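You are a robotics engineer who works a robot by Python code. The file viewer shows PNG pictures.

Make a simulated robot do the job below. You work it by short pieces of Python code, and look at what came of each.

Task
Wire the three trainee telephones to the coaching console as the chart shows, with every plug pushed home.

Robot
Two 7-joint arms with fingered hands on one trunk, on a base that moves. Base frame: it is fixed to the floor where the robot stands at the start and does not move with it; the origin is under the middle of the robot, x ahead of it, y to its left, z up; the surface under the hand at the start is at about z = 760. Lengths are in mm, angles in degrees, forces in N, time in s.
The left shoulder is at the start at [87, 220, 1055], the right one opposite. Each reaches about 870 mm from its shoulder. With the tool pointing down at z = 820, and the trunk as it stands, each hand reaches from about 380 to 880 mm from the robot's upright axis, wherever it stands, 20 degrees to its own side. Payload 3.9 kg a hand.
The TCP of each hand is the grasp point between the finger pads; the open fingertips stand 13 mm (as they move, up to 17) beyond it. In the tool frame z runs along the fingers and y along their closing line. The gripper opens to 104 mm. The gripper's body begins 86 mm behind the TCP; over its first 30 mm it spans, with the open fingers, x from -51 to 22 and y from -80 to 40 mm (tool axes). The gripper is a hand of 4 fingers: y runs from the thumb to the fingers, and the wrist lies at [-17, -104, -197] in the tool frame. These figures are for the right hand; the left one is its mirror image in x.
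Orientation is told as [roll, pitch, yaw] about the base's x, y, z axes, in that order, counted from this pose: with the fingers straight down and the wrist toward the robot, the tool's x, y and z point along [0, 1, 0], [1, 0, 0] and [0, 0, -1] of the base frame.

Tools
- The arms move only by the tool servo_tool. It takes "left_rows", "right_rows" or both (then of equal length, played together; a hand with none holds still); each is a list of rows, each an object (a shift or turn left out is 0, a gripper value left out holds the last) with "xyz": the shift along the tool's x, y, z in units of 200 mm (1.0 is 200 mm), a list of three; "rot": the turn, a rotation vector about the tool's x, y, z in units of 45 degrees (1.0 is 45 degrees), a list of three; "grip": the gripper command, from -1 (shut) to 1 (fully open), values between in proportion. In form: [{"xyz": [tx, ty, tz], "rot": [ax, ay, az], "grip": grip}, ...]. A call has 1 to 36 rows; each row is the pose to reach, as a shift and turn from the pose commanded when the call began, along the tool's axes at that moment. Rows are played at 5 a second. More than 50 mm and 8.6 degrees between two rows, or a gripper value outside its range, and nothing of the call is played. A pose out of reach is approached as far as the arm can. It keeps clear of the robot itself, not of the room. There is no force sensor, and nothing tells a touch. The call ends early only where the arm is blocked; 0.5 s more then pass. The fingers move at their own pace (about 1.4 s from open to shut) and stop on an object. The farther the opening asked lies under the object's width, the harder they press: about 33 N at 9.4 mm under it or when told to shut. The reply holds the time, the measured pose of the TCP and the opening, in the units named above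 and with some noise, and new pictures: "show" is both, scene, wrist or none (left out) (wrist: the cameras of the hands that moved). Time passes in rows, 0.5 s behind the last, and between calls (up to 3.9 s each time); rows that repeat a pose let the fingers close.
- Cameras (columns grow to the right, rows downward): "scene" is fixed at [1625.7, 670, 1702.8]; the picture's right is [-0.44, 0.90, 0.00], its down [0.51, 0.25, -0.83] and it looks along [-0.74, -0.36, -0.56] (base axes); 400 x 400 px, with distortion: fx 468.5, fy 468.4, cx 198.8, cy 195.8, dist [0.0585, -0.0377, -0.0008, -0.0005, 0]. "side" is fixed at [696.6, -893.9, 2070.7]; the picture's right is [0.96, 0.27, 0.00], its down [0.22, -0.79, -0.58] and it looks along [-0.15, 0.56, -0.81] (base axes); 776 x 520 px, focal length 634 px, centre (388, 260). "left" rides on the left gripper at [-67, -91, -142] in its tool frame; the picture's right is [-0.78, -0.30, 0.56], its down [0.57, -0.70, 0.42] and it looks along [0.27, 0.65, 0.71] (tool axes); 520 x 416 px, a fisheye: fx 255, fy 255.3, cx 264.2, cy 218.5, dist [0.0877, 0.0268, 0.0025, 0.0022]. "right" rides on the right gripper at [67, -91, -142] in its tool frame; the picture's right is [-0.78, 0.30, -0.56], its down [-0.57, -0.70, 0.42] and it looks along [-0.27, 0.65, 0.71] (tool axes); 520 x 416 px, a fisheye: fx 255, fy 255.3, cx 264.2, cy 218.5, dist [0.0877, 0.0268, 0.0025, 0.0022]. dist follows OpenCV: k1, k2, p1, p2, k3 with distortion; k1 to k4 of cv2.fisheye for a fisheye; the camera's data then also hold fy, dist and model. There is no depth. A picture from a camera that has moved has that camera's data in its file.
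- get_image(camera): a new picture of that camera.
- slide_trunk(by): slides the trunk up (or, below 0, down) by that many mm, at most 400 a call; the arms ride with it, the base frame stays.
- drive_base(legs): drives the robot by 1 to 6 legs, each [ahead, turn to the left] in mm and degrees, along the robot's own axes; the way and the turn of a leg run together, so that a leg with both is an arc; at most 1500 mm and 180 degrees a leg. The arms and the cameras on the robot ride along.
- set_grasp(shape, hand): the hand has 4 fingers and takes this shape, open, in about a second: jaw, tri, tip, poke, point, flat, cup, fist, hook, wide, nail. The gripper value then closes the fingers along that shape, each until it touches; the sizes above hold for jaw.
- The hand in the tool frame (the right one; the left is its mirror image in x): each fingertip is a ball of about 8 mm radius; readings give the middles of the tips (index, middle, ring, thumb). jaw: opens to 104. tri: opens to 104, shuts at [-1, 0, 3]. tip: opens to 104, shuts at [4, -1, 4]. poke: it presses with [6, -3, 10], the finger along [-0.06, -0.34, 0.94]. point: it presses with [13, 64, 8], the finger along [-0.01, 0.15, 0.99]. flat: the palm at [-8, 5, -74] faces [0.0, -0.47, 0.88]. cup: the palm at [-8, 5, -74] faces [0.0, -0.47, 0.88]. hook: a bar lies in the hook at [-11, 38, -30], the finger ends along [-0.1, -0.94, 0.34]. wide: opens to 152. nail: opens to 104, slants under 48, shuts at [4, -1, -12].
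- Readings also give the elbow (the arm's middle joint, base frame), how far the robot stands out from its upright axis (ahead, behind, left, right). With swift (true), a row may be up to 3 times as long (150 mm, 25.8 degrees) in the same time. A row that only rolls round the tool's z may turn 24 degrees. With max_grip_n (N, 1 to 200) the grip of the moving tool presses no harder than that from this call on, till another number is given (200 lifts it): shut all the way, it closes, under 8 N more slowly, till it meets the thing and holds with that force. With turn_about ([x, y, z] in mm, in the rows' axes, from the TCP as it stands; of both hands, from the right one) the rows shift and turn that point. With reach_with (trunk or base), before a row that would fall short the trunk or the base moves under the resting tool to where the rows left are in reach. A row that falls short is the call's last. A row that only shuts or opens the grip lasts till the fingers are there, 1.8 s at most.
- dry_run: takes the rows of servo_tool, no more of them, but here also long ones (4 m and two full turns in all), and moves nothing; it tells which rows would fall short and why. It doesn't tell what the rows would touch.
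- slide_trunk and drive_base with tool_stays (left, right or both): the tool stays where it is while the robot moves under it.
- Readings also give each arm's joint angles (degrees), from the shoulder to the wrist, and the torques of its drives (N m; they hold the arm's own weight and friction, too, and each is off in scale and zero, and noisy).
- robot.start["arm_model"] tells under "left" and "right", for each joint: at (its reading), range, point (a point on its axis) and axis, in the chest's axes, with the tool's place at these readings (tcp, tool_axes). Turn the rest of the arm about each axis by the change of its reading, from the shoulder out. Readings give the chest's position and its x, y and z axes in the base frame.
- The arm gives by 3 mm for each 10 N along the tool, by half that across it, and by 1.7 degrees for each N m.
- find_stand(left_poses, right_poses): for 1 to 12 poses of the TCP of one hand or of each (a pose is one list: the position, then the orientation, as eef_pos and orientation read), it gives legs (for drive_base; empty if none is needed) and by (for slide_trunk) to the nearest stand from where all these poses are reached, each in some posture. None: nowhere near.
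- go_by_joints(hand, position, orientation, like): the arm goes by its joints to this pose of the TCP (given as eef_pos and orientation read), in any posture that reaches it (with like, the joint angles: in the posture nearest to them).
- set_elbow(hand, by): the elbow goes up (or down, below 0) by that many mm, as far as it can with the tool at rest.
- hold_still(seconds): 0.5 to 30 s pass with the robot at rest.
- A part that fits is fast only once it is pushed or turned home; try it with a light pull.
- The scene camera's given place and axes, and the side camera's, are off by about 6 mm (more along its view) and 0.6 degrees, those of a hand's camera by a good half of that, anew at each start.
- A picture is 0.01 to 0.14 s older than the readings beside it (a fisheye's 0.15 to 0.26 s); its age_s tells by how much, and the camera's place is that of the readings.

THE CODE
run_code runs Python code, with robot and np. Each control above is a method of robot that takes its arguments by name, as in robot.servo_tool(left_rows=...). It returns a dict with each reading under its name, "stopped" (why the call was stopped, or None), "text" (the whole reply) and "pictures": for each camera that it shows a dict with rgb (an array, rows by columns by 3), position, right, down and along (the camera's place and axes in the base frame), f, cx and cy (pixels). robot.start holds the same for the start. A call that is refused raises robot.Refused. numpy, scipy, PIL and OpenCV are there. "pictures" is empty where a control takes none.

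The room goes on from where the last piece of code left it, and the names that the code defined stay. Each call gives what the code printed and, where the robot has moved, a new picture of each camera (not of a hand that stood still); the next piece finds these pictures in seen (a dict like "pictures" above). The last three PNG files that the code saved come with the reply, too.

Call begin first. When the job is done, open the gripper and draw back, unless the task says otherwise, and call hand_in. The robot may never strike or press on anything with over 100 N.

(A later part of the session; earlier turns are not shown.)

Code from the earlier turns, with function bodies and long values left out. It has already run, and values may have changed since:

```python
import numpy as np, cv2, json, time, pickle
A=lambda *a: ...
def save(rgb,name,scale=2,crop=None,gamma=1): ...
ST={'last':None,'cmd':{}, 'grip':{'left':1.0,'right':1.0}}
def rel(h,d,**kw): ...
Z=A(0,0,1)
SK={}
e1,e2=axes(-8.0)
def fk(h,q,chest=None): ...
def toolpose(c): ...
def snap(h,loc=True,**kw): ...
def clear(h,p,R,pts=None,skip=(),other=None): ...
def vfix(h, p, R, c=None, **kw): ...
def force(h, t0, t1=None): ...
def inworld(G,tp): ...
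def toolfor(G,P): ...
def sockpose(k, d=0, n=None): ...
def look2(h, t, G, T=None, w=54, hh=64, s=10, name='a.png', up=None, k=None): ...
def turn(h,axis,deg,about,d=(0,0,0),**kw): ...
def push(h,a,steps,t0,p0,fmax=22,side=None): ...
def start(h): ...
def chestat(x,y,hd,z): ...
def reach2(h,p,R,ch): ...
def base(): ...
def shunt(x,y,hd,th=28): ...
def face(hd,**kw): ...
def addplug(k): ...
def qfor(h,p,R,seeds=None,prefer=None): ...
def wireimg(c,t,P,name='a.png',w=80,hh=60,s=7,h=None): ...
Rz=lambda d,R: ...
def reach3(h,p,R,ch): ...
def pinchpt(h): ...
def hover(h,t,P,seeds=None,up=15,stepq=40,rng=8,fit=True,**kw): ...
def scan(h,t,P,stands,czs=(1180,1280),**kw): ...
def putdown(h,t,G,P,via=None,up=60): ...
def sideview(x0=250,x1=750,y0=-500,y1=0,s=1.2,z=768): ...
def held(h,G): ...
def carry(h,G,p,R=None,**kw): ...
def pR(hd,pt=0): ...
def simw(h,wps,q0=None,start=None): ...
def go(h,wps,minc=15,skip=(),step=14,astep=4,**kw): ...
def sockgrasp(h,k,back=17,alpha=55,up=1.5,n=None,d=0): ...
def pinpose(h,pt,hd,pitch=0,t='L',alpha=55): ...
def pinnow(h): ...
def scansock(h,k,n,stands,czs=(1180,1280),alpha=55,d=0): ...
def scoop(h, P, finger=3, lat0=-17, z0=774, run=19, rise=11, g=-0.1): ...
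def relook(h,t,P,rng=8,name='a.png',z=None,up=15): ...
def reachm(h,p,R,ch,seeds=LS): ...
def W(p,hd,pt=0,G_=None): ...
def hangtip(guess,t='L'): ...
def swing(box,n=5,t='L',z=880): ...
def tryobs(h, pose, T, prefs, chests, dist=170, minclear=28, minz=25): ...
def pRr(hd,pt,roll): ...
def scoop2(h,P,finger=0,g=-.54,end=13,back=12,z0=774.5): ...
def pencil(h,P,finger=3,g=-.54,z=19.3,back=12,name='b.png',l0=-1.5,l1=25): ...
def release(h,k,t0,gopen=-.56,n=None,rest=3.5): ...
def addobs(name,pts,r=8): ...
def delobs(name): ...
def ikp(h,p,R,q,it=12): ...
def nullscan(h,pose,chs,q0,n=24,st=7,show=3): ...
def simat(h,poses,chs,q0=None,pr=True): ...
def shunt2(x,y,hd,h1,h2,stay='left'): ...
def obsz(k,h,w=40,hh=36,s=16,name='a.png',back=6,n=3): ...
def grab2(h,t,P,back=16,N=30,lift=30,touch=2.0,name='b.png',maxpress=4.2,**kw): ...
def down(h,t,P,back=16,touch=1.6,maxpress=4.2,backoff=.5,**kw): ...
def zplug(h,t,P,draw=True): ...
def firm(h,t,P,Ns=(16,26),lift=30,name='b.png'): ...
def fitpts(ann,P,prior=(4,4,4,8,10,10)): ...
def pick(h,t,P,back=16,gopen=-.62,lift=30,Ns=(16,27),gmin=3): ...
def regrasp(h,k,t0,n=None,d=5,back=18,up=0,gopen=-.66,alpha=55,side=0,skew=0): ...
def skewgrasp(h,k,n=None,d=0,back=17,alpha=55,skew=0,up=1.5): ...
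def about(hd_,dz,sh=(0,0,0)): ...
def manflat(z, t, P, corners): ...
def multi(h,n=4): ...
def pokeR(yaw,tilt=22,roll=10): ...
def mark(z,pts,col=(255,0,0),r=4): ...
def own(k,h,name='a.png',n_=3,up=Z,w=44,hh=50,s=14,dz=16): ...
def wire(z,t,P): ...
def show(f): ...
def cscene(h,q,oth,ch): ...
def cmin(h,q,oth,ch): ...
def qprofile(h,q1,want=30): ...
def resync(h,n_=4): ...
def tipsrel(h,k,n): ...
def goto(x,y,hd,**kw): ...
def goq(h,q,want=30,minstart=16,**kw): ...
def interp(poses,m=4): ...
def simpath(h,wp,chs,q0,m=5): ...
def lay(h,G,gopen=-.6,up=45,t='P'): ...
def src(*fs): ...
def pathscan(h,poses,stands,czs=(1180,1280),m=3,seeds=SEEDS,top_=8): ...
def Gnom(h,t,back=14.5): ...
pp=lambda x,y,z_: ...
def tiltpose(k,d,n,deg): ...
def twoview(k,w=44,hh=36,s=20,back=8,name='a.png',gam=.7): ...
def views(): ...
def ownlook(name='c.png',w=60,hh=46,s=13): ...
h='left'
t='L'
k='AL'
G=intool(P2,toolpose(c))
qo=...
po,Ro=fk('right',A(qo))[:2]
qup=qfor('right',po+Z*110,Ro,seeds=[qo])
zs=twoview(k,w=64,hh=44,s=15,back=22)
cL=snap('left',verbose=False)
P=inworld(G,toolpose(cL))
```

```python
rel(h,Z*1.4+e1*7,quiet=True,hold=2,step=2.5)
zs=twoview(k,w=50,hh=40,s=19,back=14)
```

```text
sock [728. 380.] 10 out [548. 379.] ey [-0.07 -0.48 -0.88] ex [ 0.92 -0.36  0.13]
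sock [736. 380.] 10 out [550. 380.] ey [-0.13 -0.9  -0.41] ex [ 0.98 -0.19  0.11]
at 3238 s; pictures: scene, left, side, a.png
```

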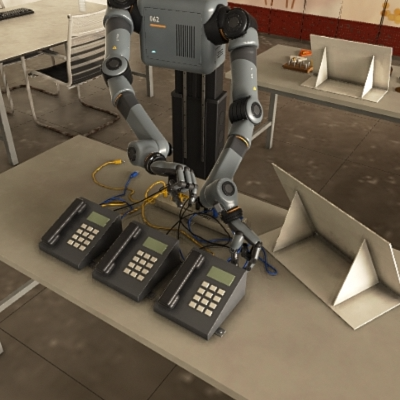

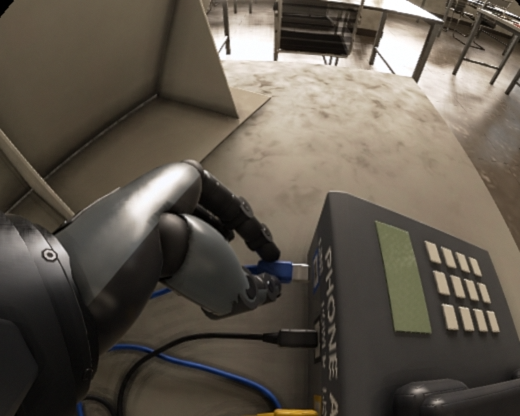

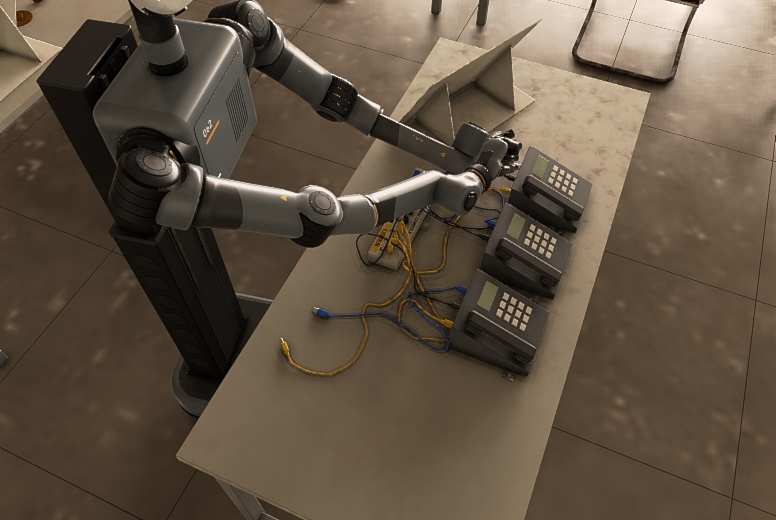

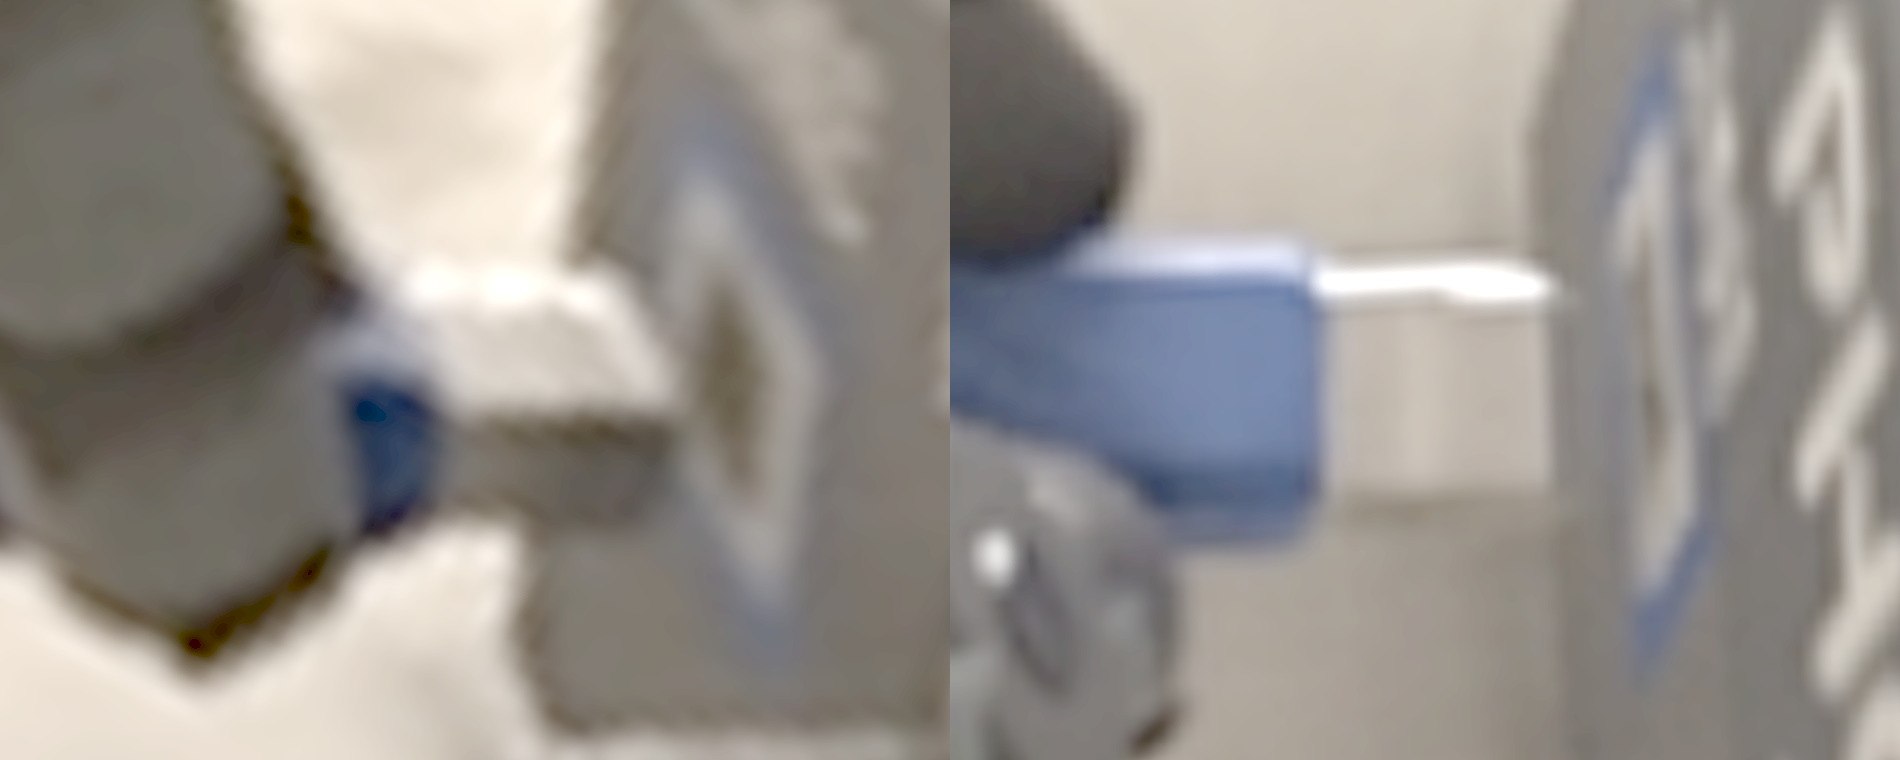

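```python
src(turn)
Pc=inworld(G,ST['cmd'][h])
turn(h,e1,-3,Pc[0])
rel(h,e2*1.6-Z*.4+e1*1,quiet=True,hold=2,step=2.5)
zs=twoview(k,w=50,hh=40,s=19,back=14)
```

```text
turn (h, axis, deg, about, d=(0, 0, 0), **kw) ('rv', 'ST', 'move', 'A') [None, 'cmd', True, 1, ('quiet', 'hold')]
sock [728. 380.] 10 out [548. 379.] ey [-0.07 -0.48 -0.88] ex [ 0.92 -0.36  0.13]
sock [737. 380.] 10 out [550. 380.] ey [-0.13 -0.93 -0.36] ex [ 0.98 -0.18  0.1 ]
at 3241 s; pictures: scene, side, a.png
```

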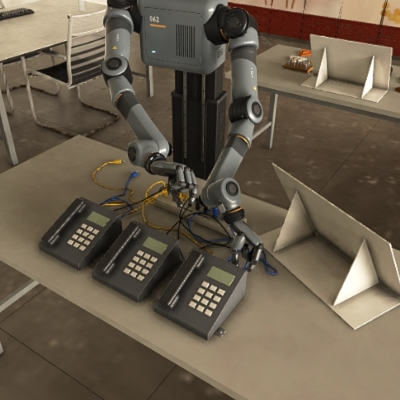

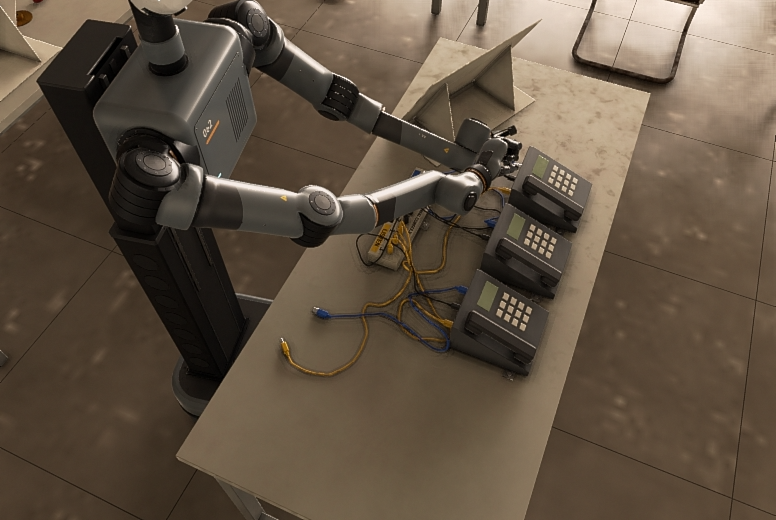

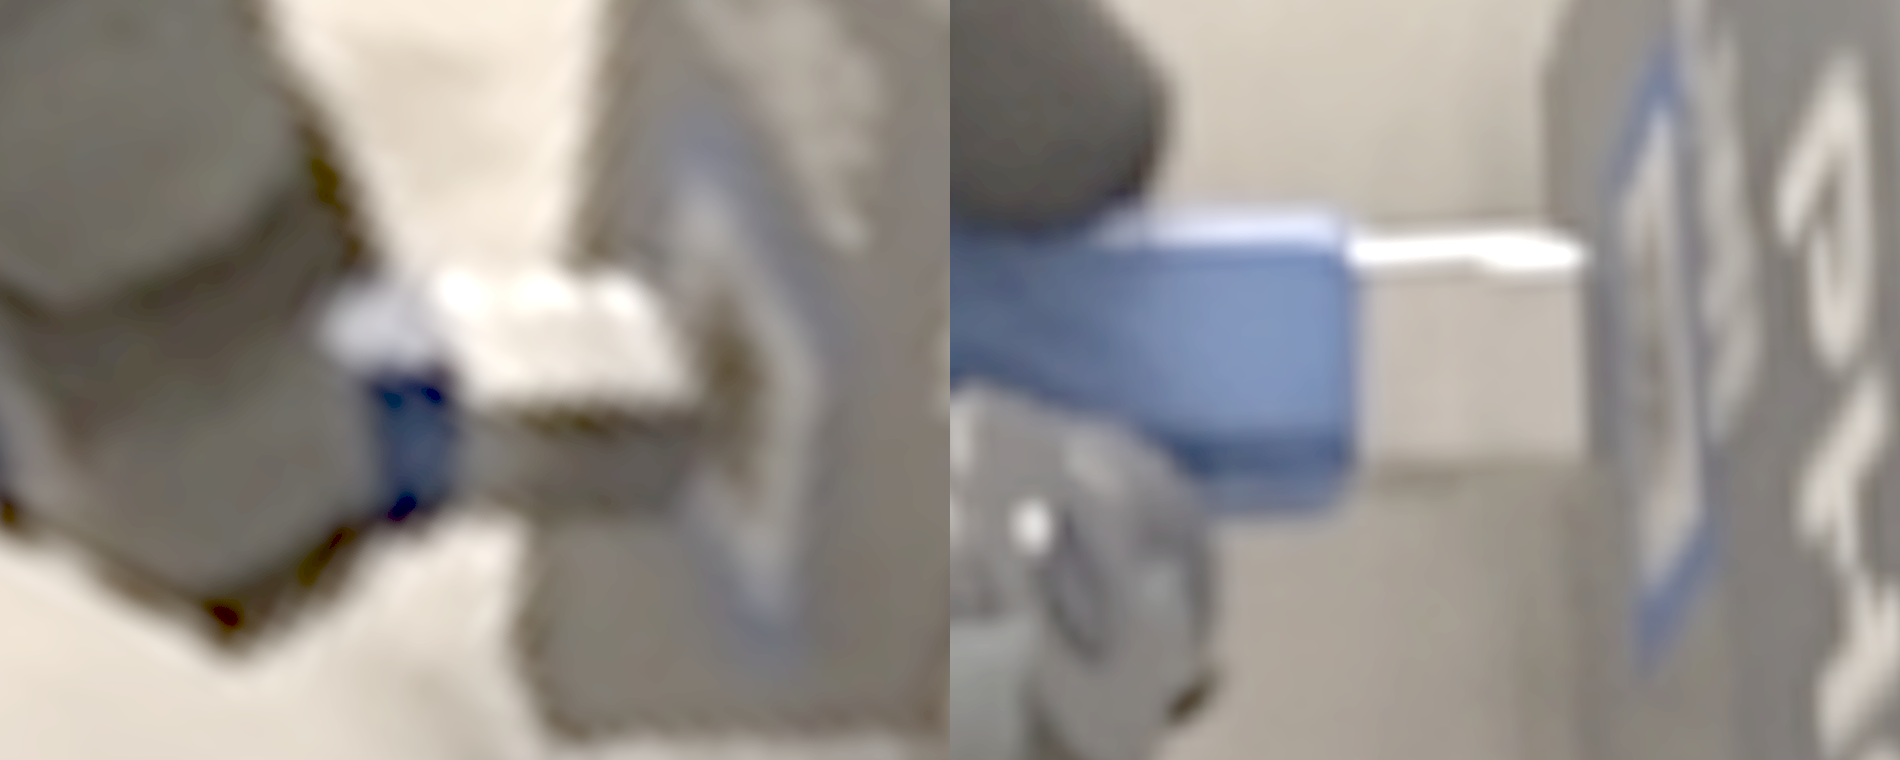

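```python
rel(h,e2*.35,quiet=True,hold=1,step=2.5)
t0,p0=start(h)
push(h,e1,[2,1.5,1.5,1.5,1.5,1.5,1.5],t0,p0,fmax=6)
zs=twoview(k,w=50,hh=40,s=19,back=14)
```

```text
cmd 2.0 meas 3.5 side [-0.2 -1.7 -1.5] F [ 0.  1. -0.] gap 9.7
cmd 3.5 meas 6.0 side [-0.1 -1.  -1.4] F [ 0.  1. -0.] gap 9.7
cmd 5.0 meas 5.2 side [ 0.1  0.4 -0.9] F [-0.  0. -0.] gap 9.7
cmd 6.5 meas 6.6 side [-0.  -0.3 -0.2] F [-1.  1. -0.] gap 9.7
cmd 8.0 meas 6.8 side [-0.  -0.1  0.1] F [-3.  1.  1.] gap 9.0
cmd 9.5 meas 8.0 side [ 0.   0.3 -1. ] F [-4.  2.  1.] gap 8.1
cmd 11.0 meas 9.0 side [ 0.2  1.4 -2. ] F [-4.  3.  0.] gap 8.1
sock [728. 380.] 10 out [547. 379.] ey [-0.07 -0.48 -0.87] ex [ 0.92 -0.37  0.13]
sock [739. 380.] 10 out [550. 379.] ey [-0.13 -0.93 -0.35] ex [ 0.98 -0.16  0.06]
at 3247 s; pictures: scene, left, side, a.png
```

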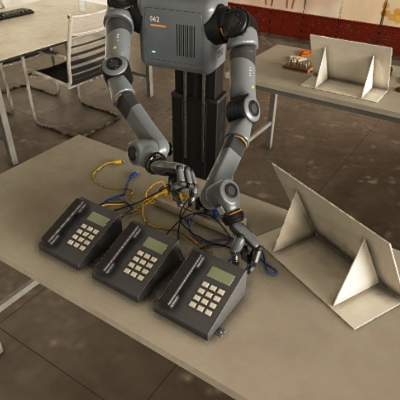

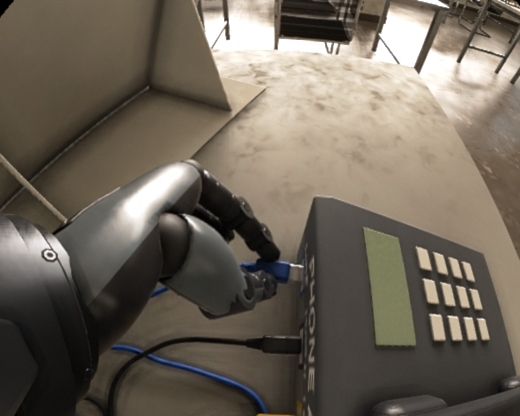

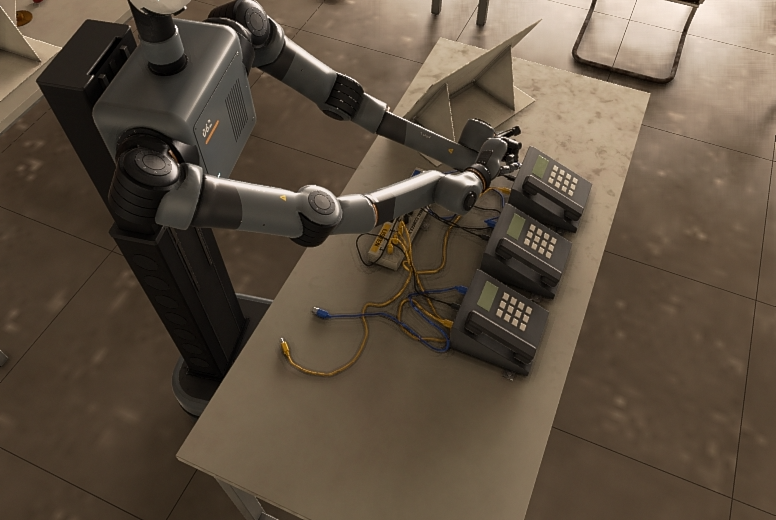

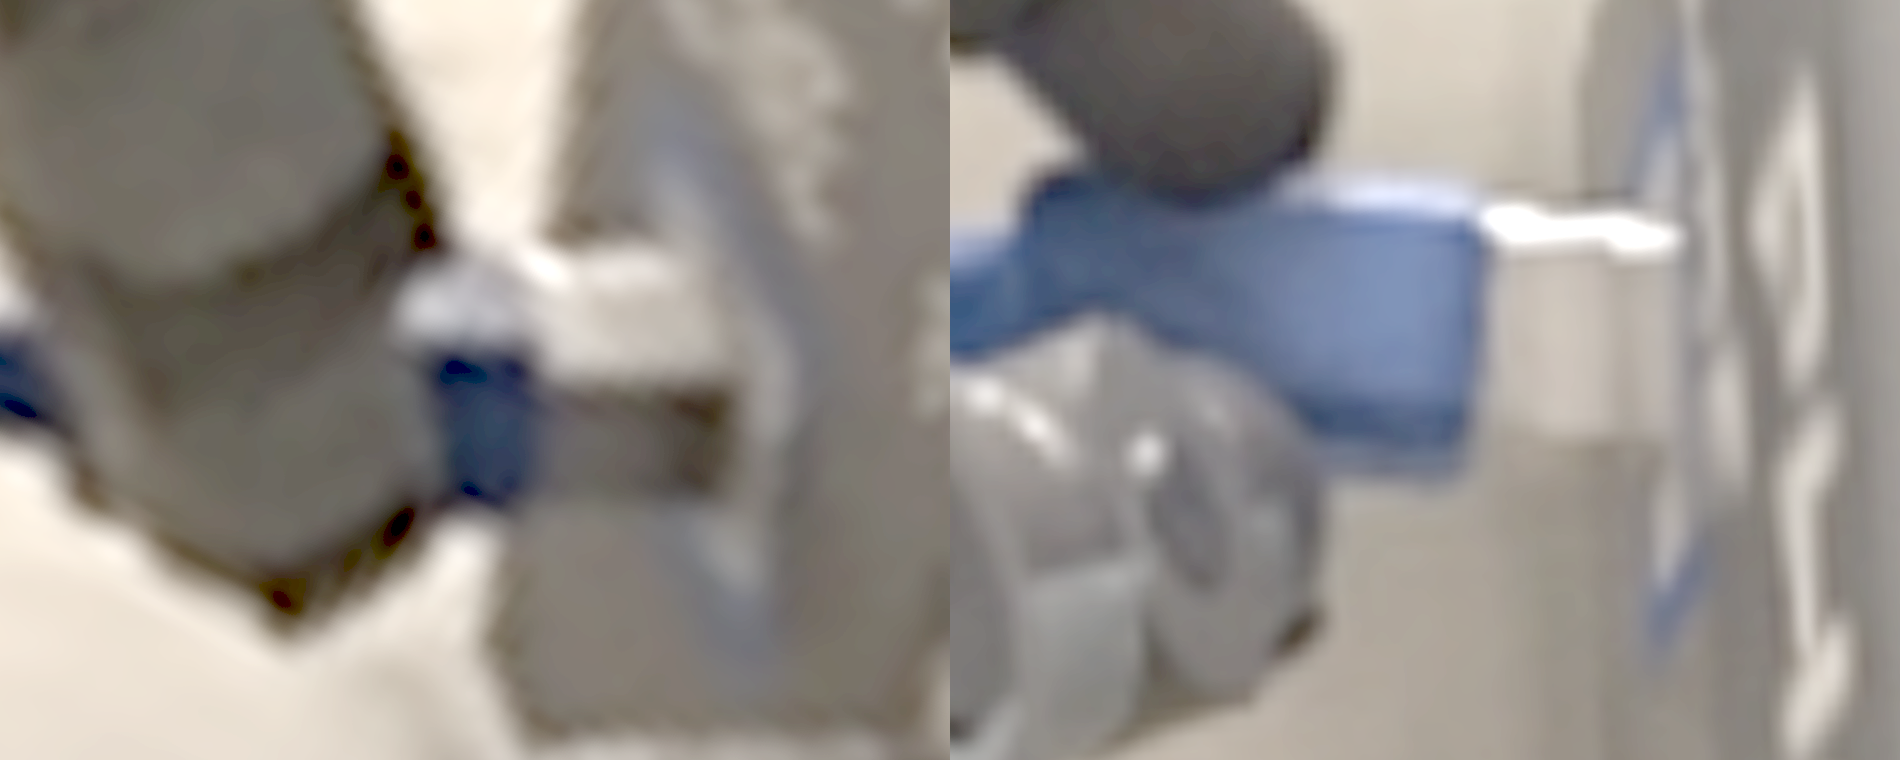

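```python
rel(h,-e2*1.8,quiet=True,hold=2,step=1)
print(force(h,t0), ST['last']['left_finger_gap'])
zs=twoview(k,w=64,hh=44,s=15,back=18)
```

```text
[-5.32  3.73  0.87] 7.5
sock [737. 330.] 10 out [595. 330.] ey [-0.07 -0.48 -0.87] ex [ 0.92 -0.36  0.13]
sock [748. 330.] 10 out [599. 329.] ey [-0.13 -0.93 -0.35] ex [ 0.99 -0.15  0.04]
at 3249 s; pictures: scene, side, a.png
```

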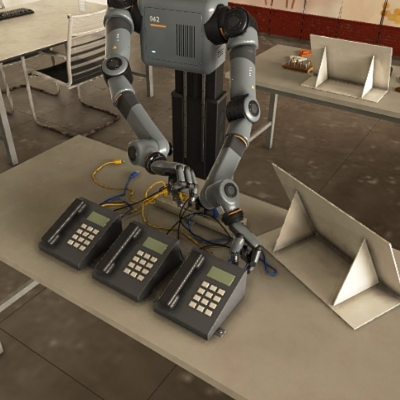

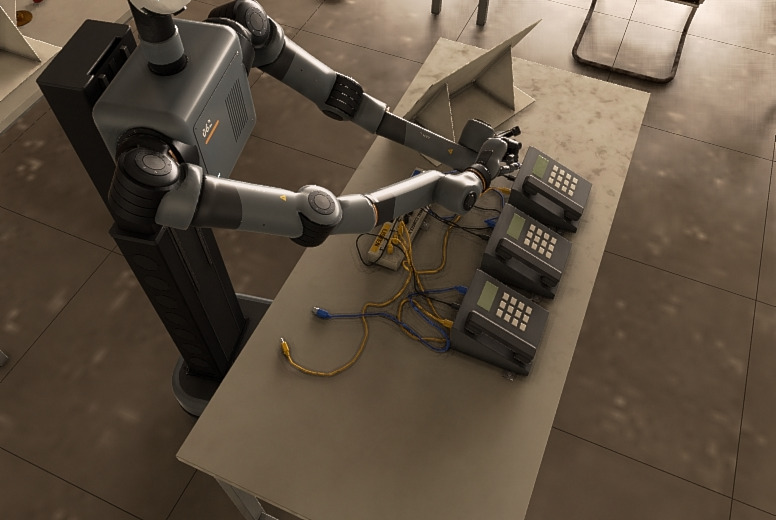

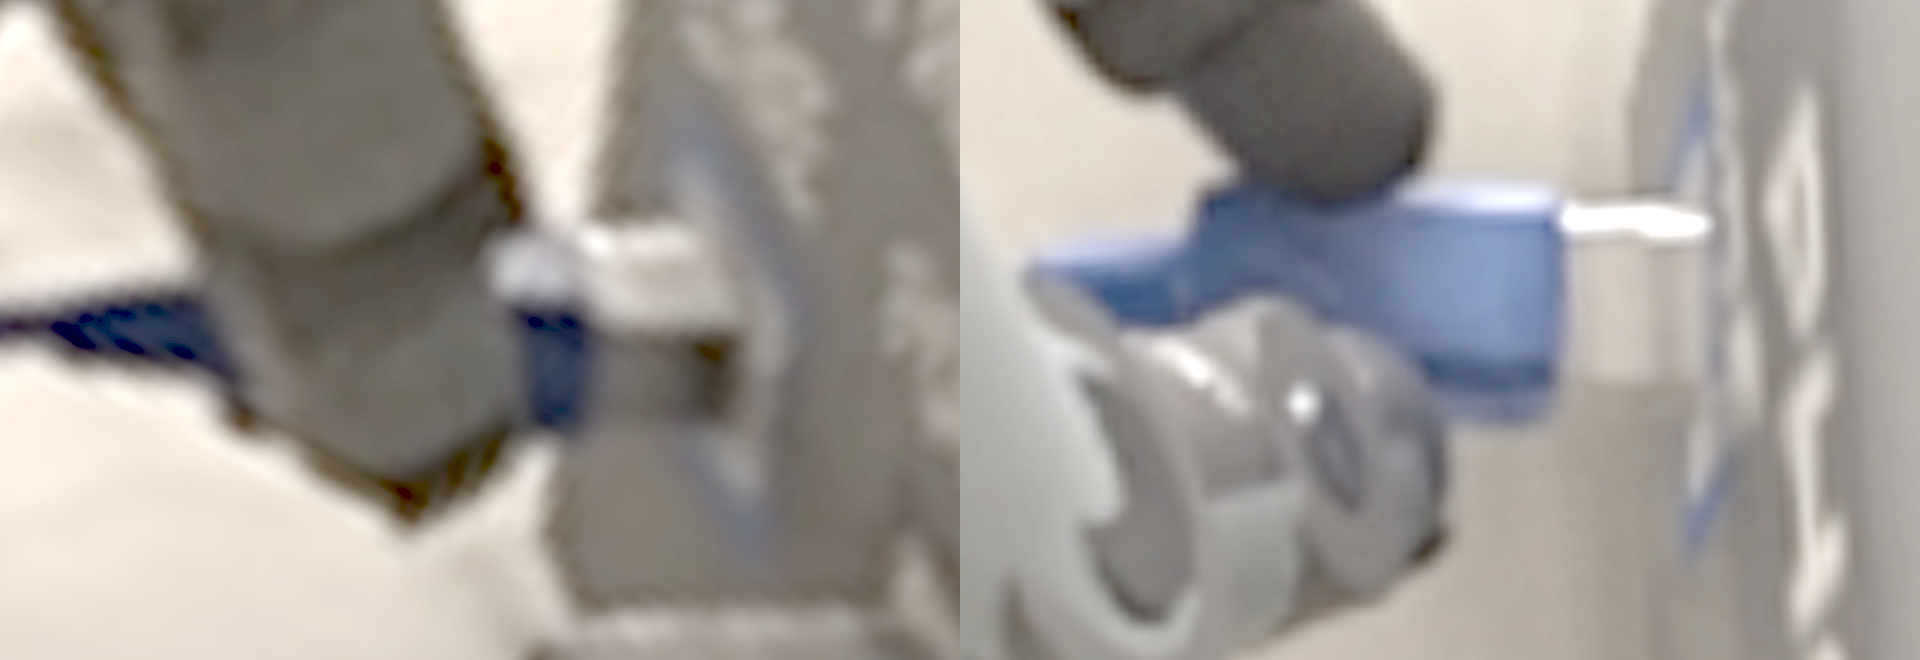

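```python
rel(h,-e2*1.3-Z*.3,quiet=True,hold=2,step=1)
print(force(h,t0), ST['last']['left_finger_gap'])
push(h,e1,[1,1],t0,p0,fmax=9)
zs=twoview(k,w=64,hh=44,s=15,back=18)
```

```text
[-3.39  2.46  0.41] 7.5
cmd 12.0 meas 10.6 side [-0.5 -3.7 -1.7] F [-4.  3.  0.] gap 7.5
cmd 13.0 meas 11.3 side [-0.3 -2.3 -1.7] F [-5.  1.  1.] gap 7.5
sock [737. 330.] 10 out [595. 329.] ey [-0.07 -0.48 -0.87] ex [ 0.92 -0.36  0.13]
sock [749. 329.] 10 out [599. 329.] ey [-0.13 -0.92 -0.36] ex [ 0.99 -0.15  0.03]
at 3252 s; pictures: scene, side, a.png
```

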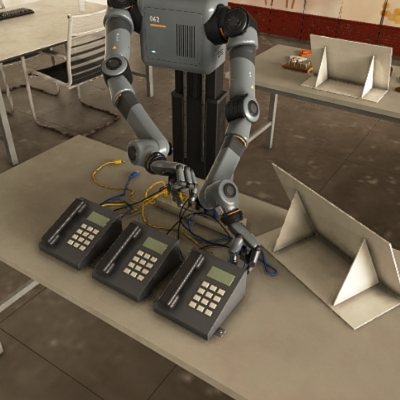

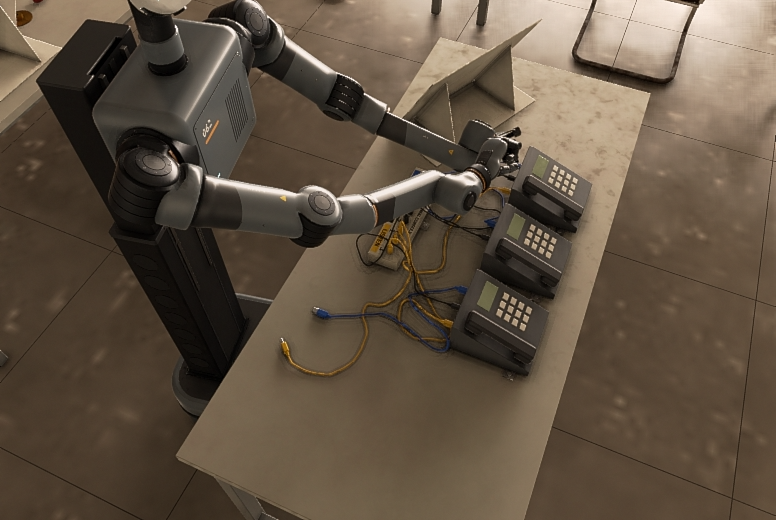

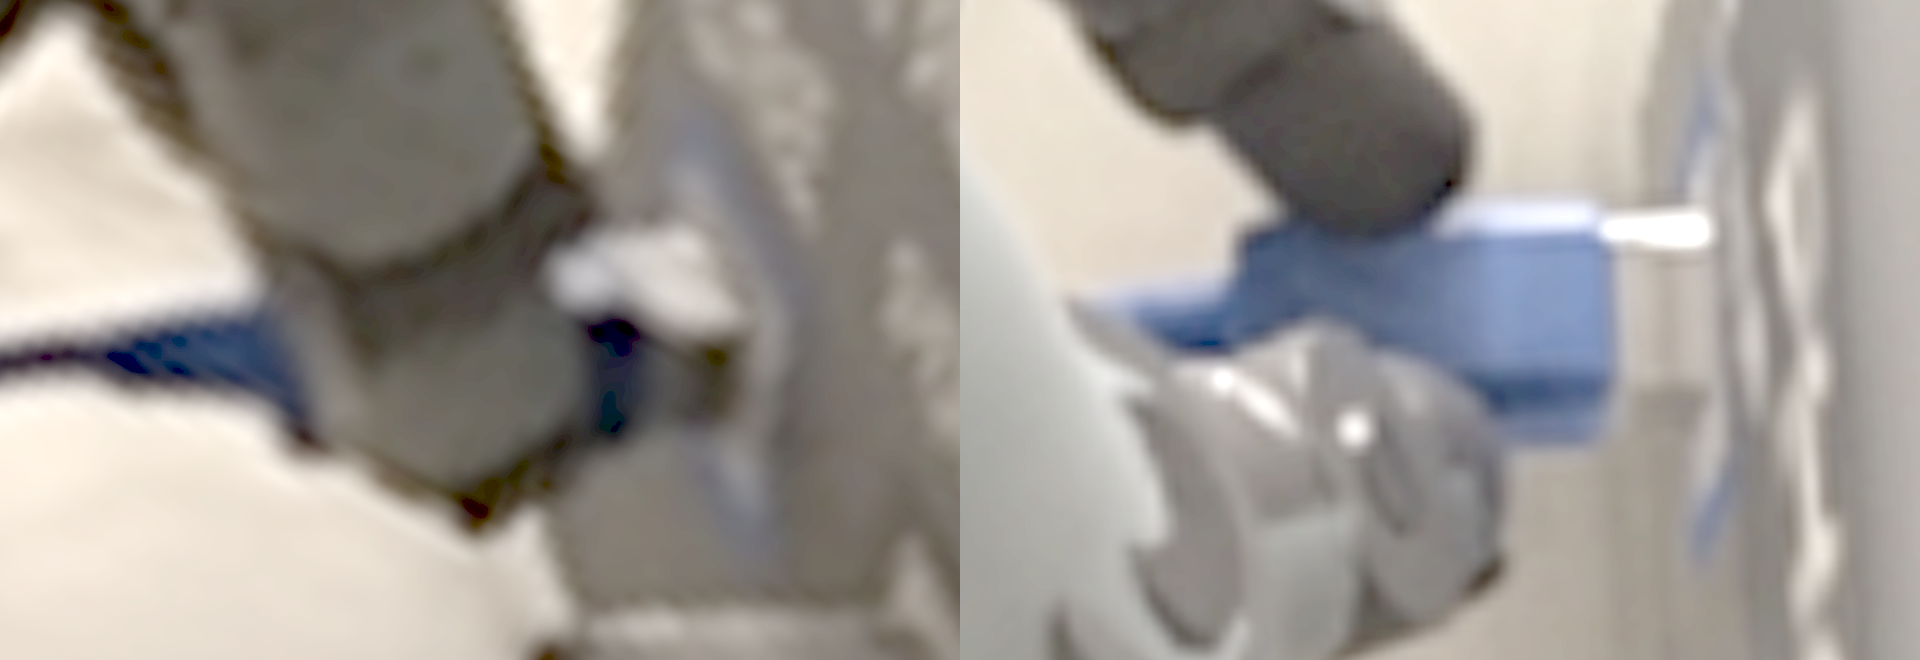

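```python
rel(h,e2*.4,quiet=True,hold=1,step=1)
push(h,e1,[1,1,1,1,1],t0,p0,fmax=12)
zs=twoview(k,w=64,hh=44,s=15,back=18)
```

```text
cmd 14.0 meas 11.4 side [-0.3 -2.2 -1. ] F [-5.  2.  0.] gap 7.5
cmd 15.0 meas 11.5 side [-0.3 -2.2 -1. ] F [-5.  2.  1.] gap 7.5
cmd 16.0 meas 12.4 side [-0.2 -1.4 -1.3] F [-7.  2.  1.] gap 7.5
cmd 17.0 meas 12.5 side [-0.2 -1.8 -1.2] F [-8.  2.  1.] gap 7.5
cmd 18.0 meas 13.0 side [-0.2 -1.7 -1.4] F [-9.  3.  2.] gap 7.5
sock [737. 330.] 10 out [595. 330.] ey [-0.07 -0.48 -0.87] ex [ 0.92 -0.36  0.13]
sock [749. 330.] 10 out [599. 330.] ey [-0.13 -0.93 -0.35] ex [ 0.99 -0.14  0.01]
at 3256 s; pictures: scene, side, a.png
```

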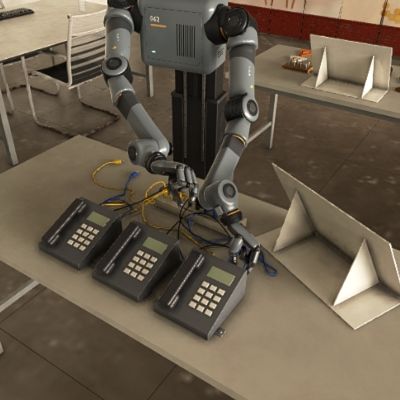

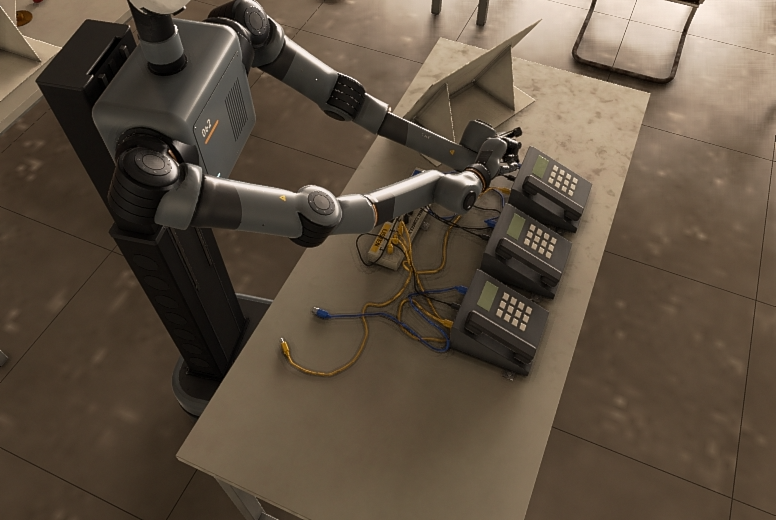

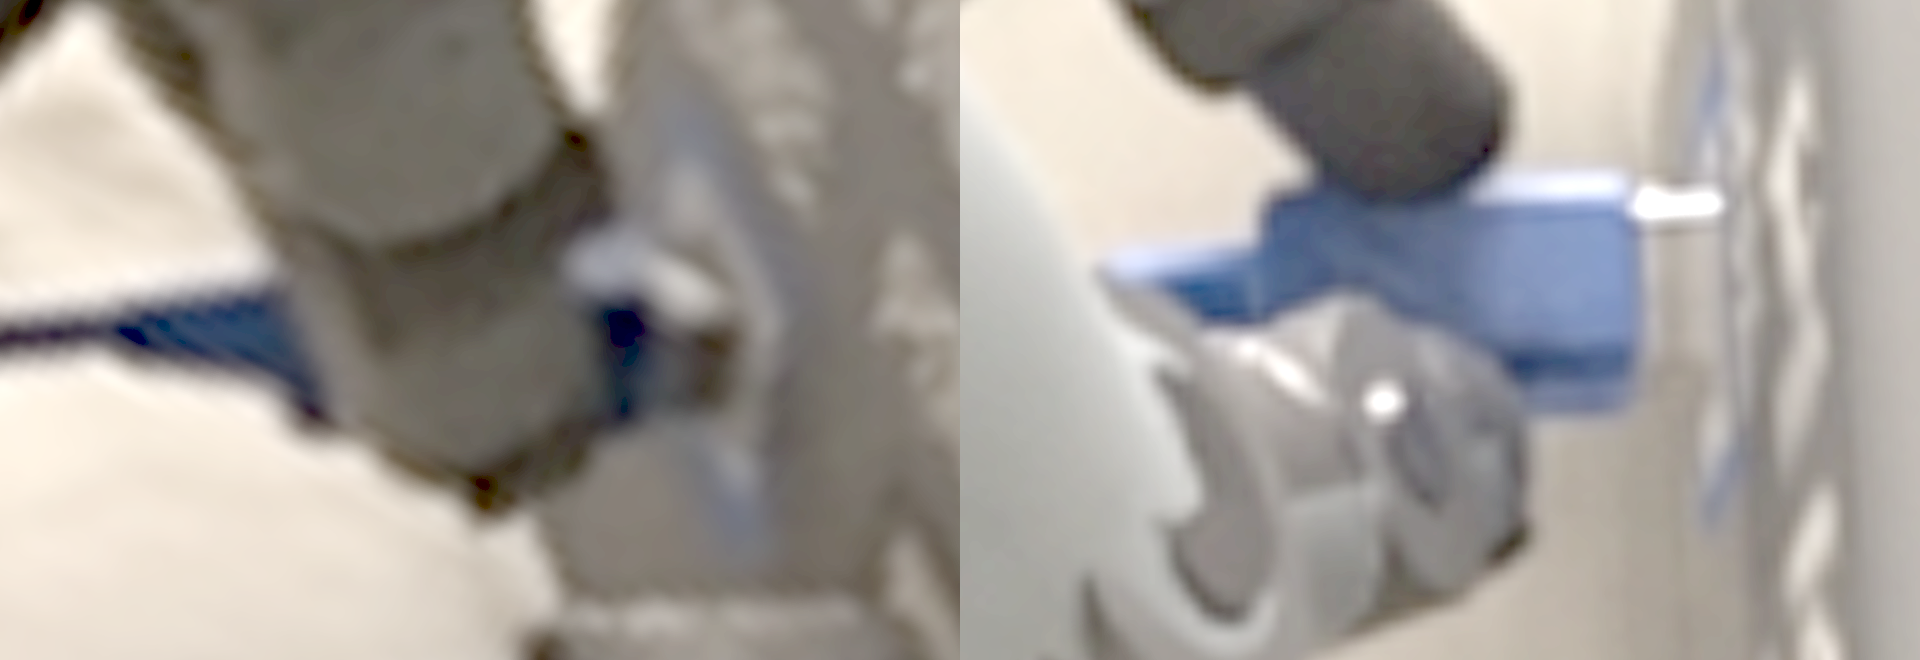

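```python
push(h,e1,[1,1,1,1,1,1,1],t0,p0,fmax=15.5)
zs=twoview(k,w=64,hh=44,s=15,back=18)
```

```text
cmd 19.0 meas 12.5 side [-0.1 -0.7 -0.8] F [-10.   3.   2.] gap 7.5
cmd 20.0 meas 12.8 side [-0.1 -0.6 -1.1] F [-12.   3.   4.] gap 7.6
cmd 21.0 meas 12.8 side [-0.1 -0.6 -1.1] F [-11.   4.   2.] gap 7.6
cmd 22.0 meas 14.2 side [ 0.   0.3 -1.6] F [-14.   4.   3.] gap 7.6
cmd 23.0 meas 17.3 side [-0.3 -2.4 -0.6] F [-13.   2.   4.] gap 7.6
cmd 24.0 meas 17.2 side [-0.3 -2.4 -0.6] F [-12.   3.   4.] gap 7.6
cmd 25.0 meas 17.4 side [-0.3 -2.4 -0.4] F [-14.   2.   5.] gap 7.6
sock [737. 330.] 10 out [595. 330.] ey [-0.07 -0.48 -0.87] ex [ 0.92 -0.36  0.13]
sock [750. 330.] 10 out [600. 330.] ey [-0.13 -0.92 -0.36] ex [ 0.99 -0.14 -0.01]
at 3261 s; pictures: scene, left, side, a.png
```

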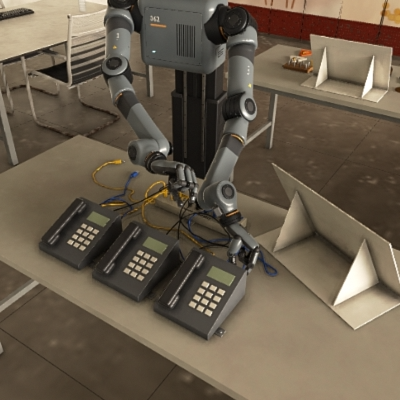

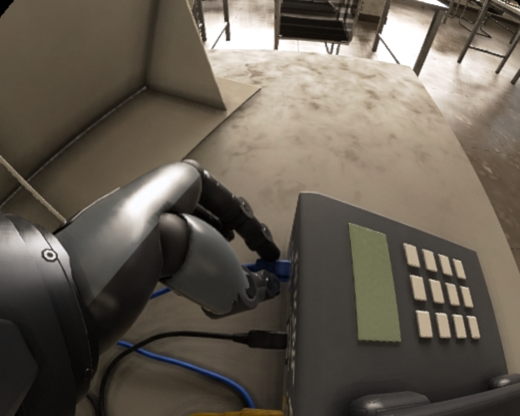

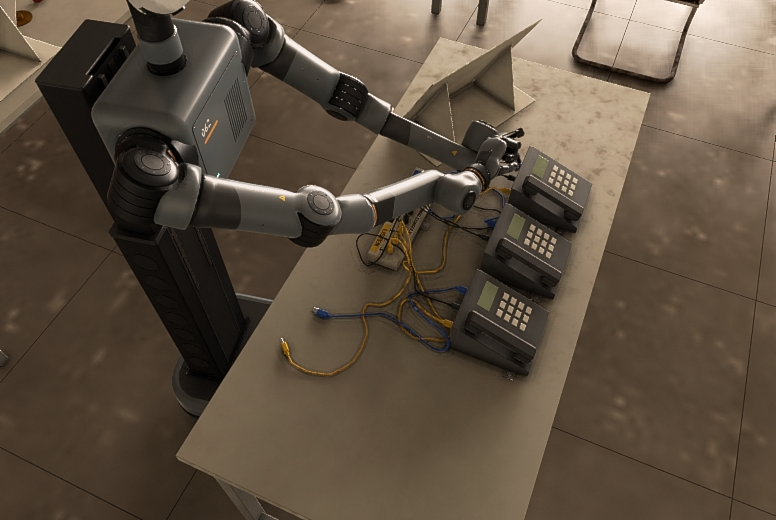

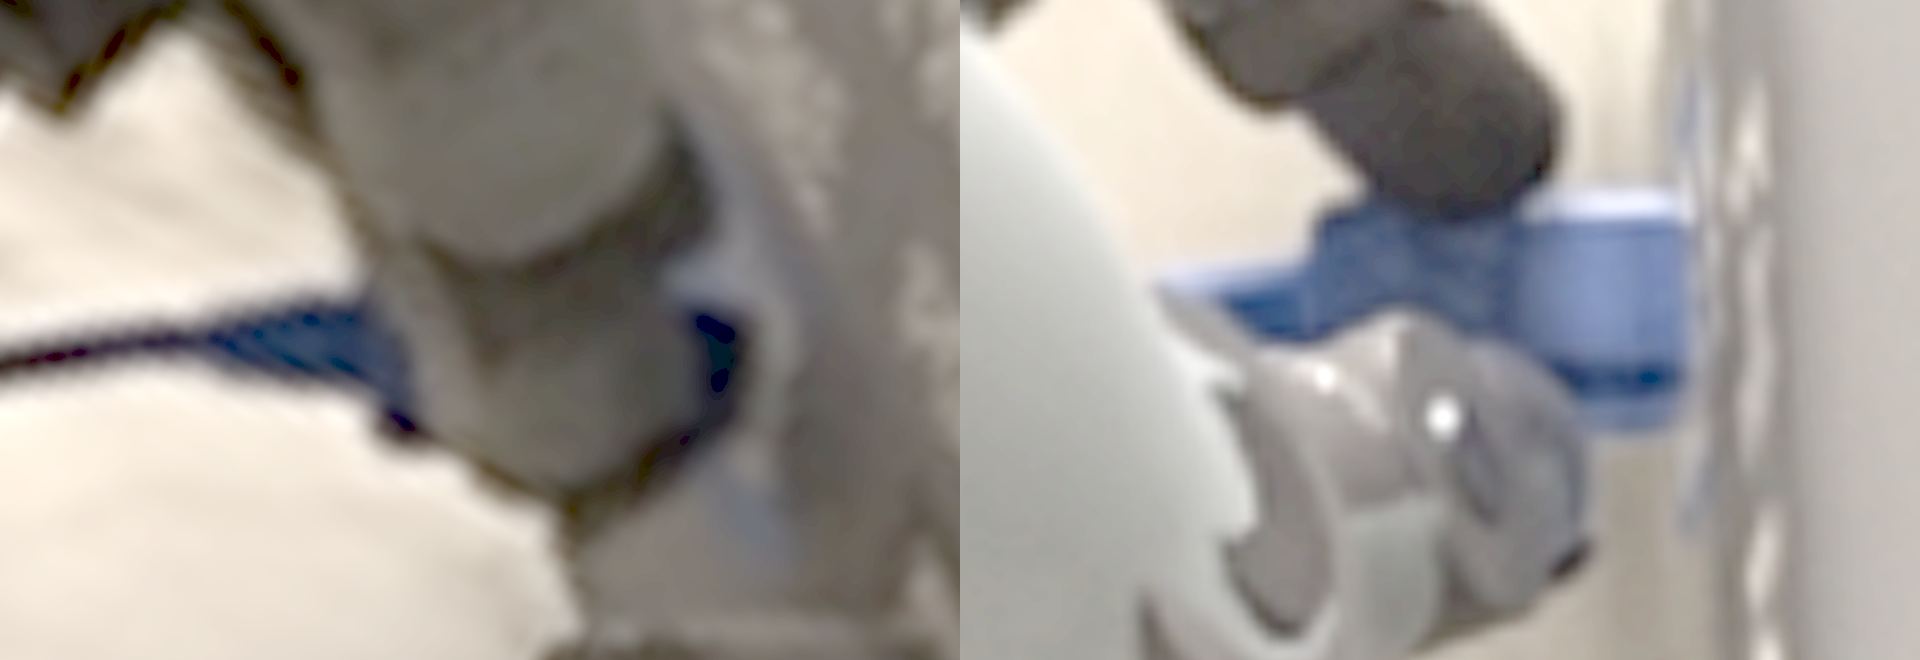

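```python
push(h,e1,[1,1,1,1],t0,p0,fmax=18.5)
zs=twoview(k,w=44,hh=36,s=20,back=8)
```

```text
cmd 26.0 meas 17.5 side [-0.3 -2.4 -0.6] F [-17.   1.   5.] gap 7.9
cmd 27.0 meas 17.6 side [-0.3 -2.4 -0.7] F [-18.   1.   6.] gap 7.9
cmd 28.0 meas 21.8 side [-0.3 -2.1 -1.4] F [-15.   3.   7.] gap 7.9
cmd 29.0 meas 22.2 side [-0.3 -2.2 -1.3] F [-16.   3.   6.] gap 7.9
sock [592. 359.] 10 out [401. 359.] ey [-0.07 -0.48 -0.87] ex [ 0.91 -0.38  0.14]
sock [599. 359.] 10 out [399. 359.] ey [-0.13 -0.93 -0.36] ex [ 0.99 -0.15  0.02]
at 3264 s; pictures: scene, left, side, a.png
```

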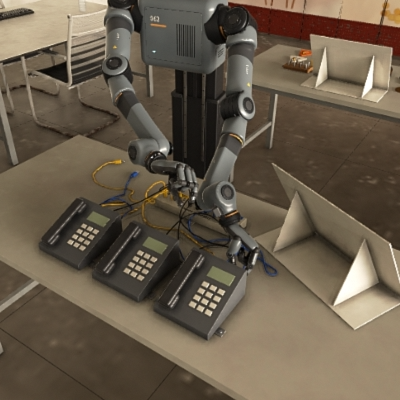

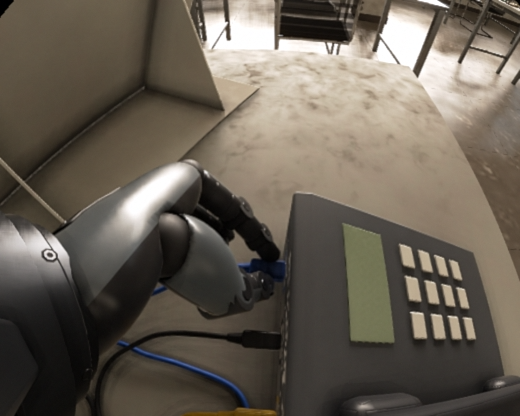

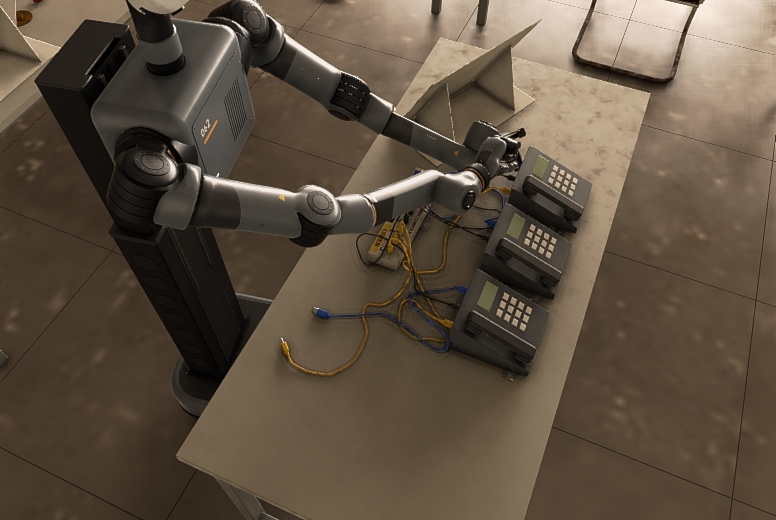

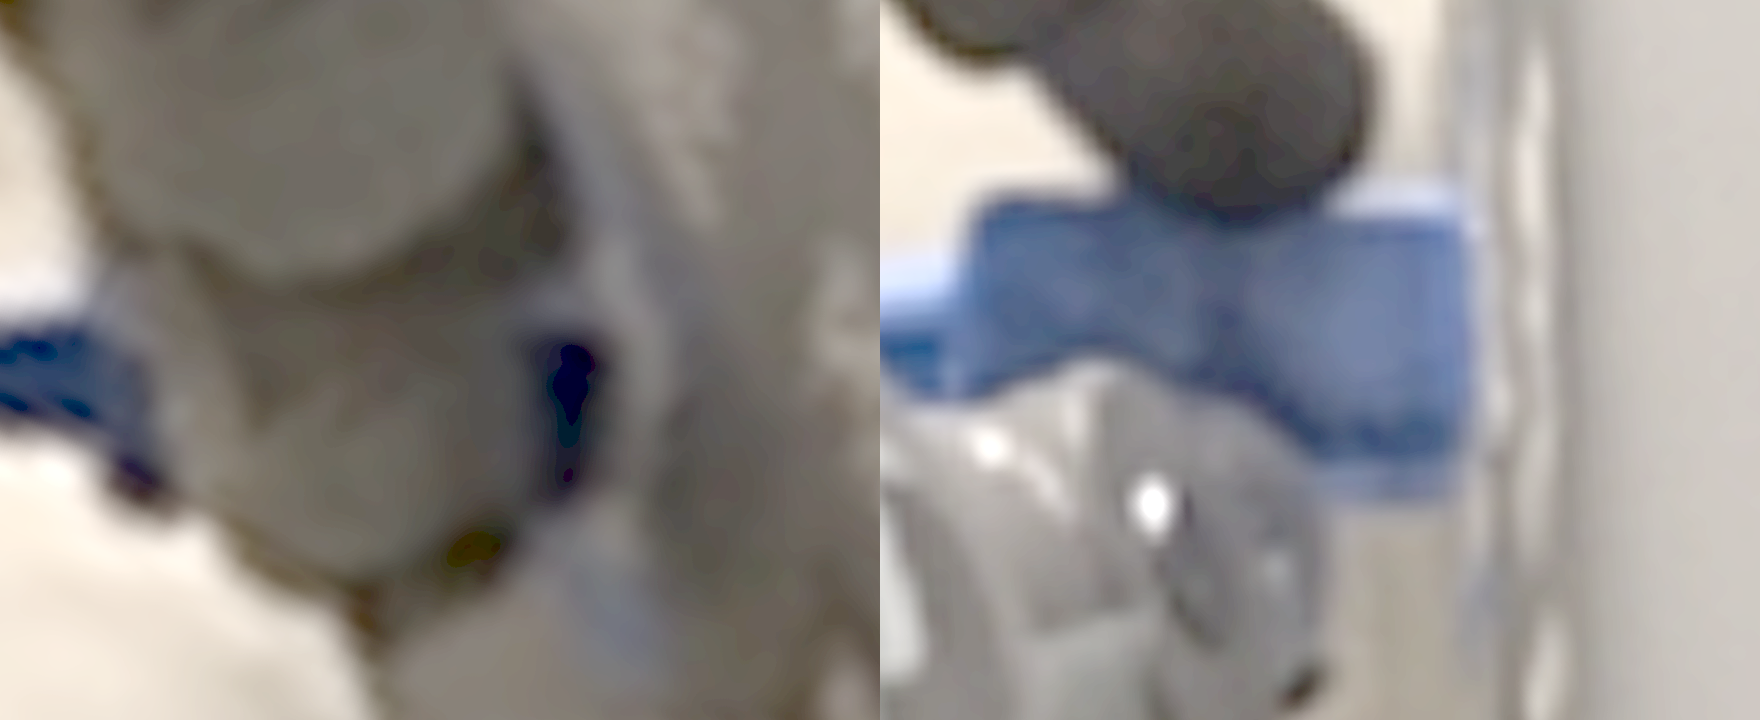

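```python
release(h,k,t0,gopen=-.70,rest=2.5)
print(force(h,t0))
zs=twoview(k,w=64,hh=50,s=15,back=14)
```

```text
F before opening [-1.64  3.36  1.88]
open 17.0
[-1.   -0.54  1.39]
sock [680. 375.] 10 out [537. 374.] ey [-0.07 -0.48 -0.88] ex [ 0.92 -0.37  0.13]
sock [689. 374.] 10 out [539. 374.] ey [-0.13 -0.92 -0.36] ex [ 0.99 -0.14  0.01]
at 3271 s; pictures: scene, left, side, a.png
```

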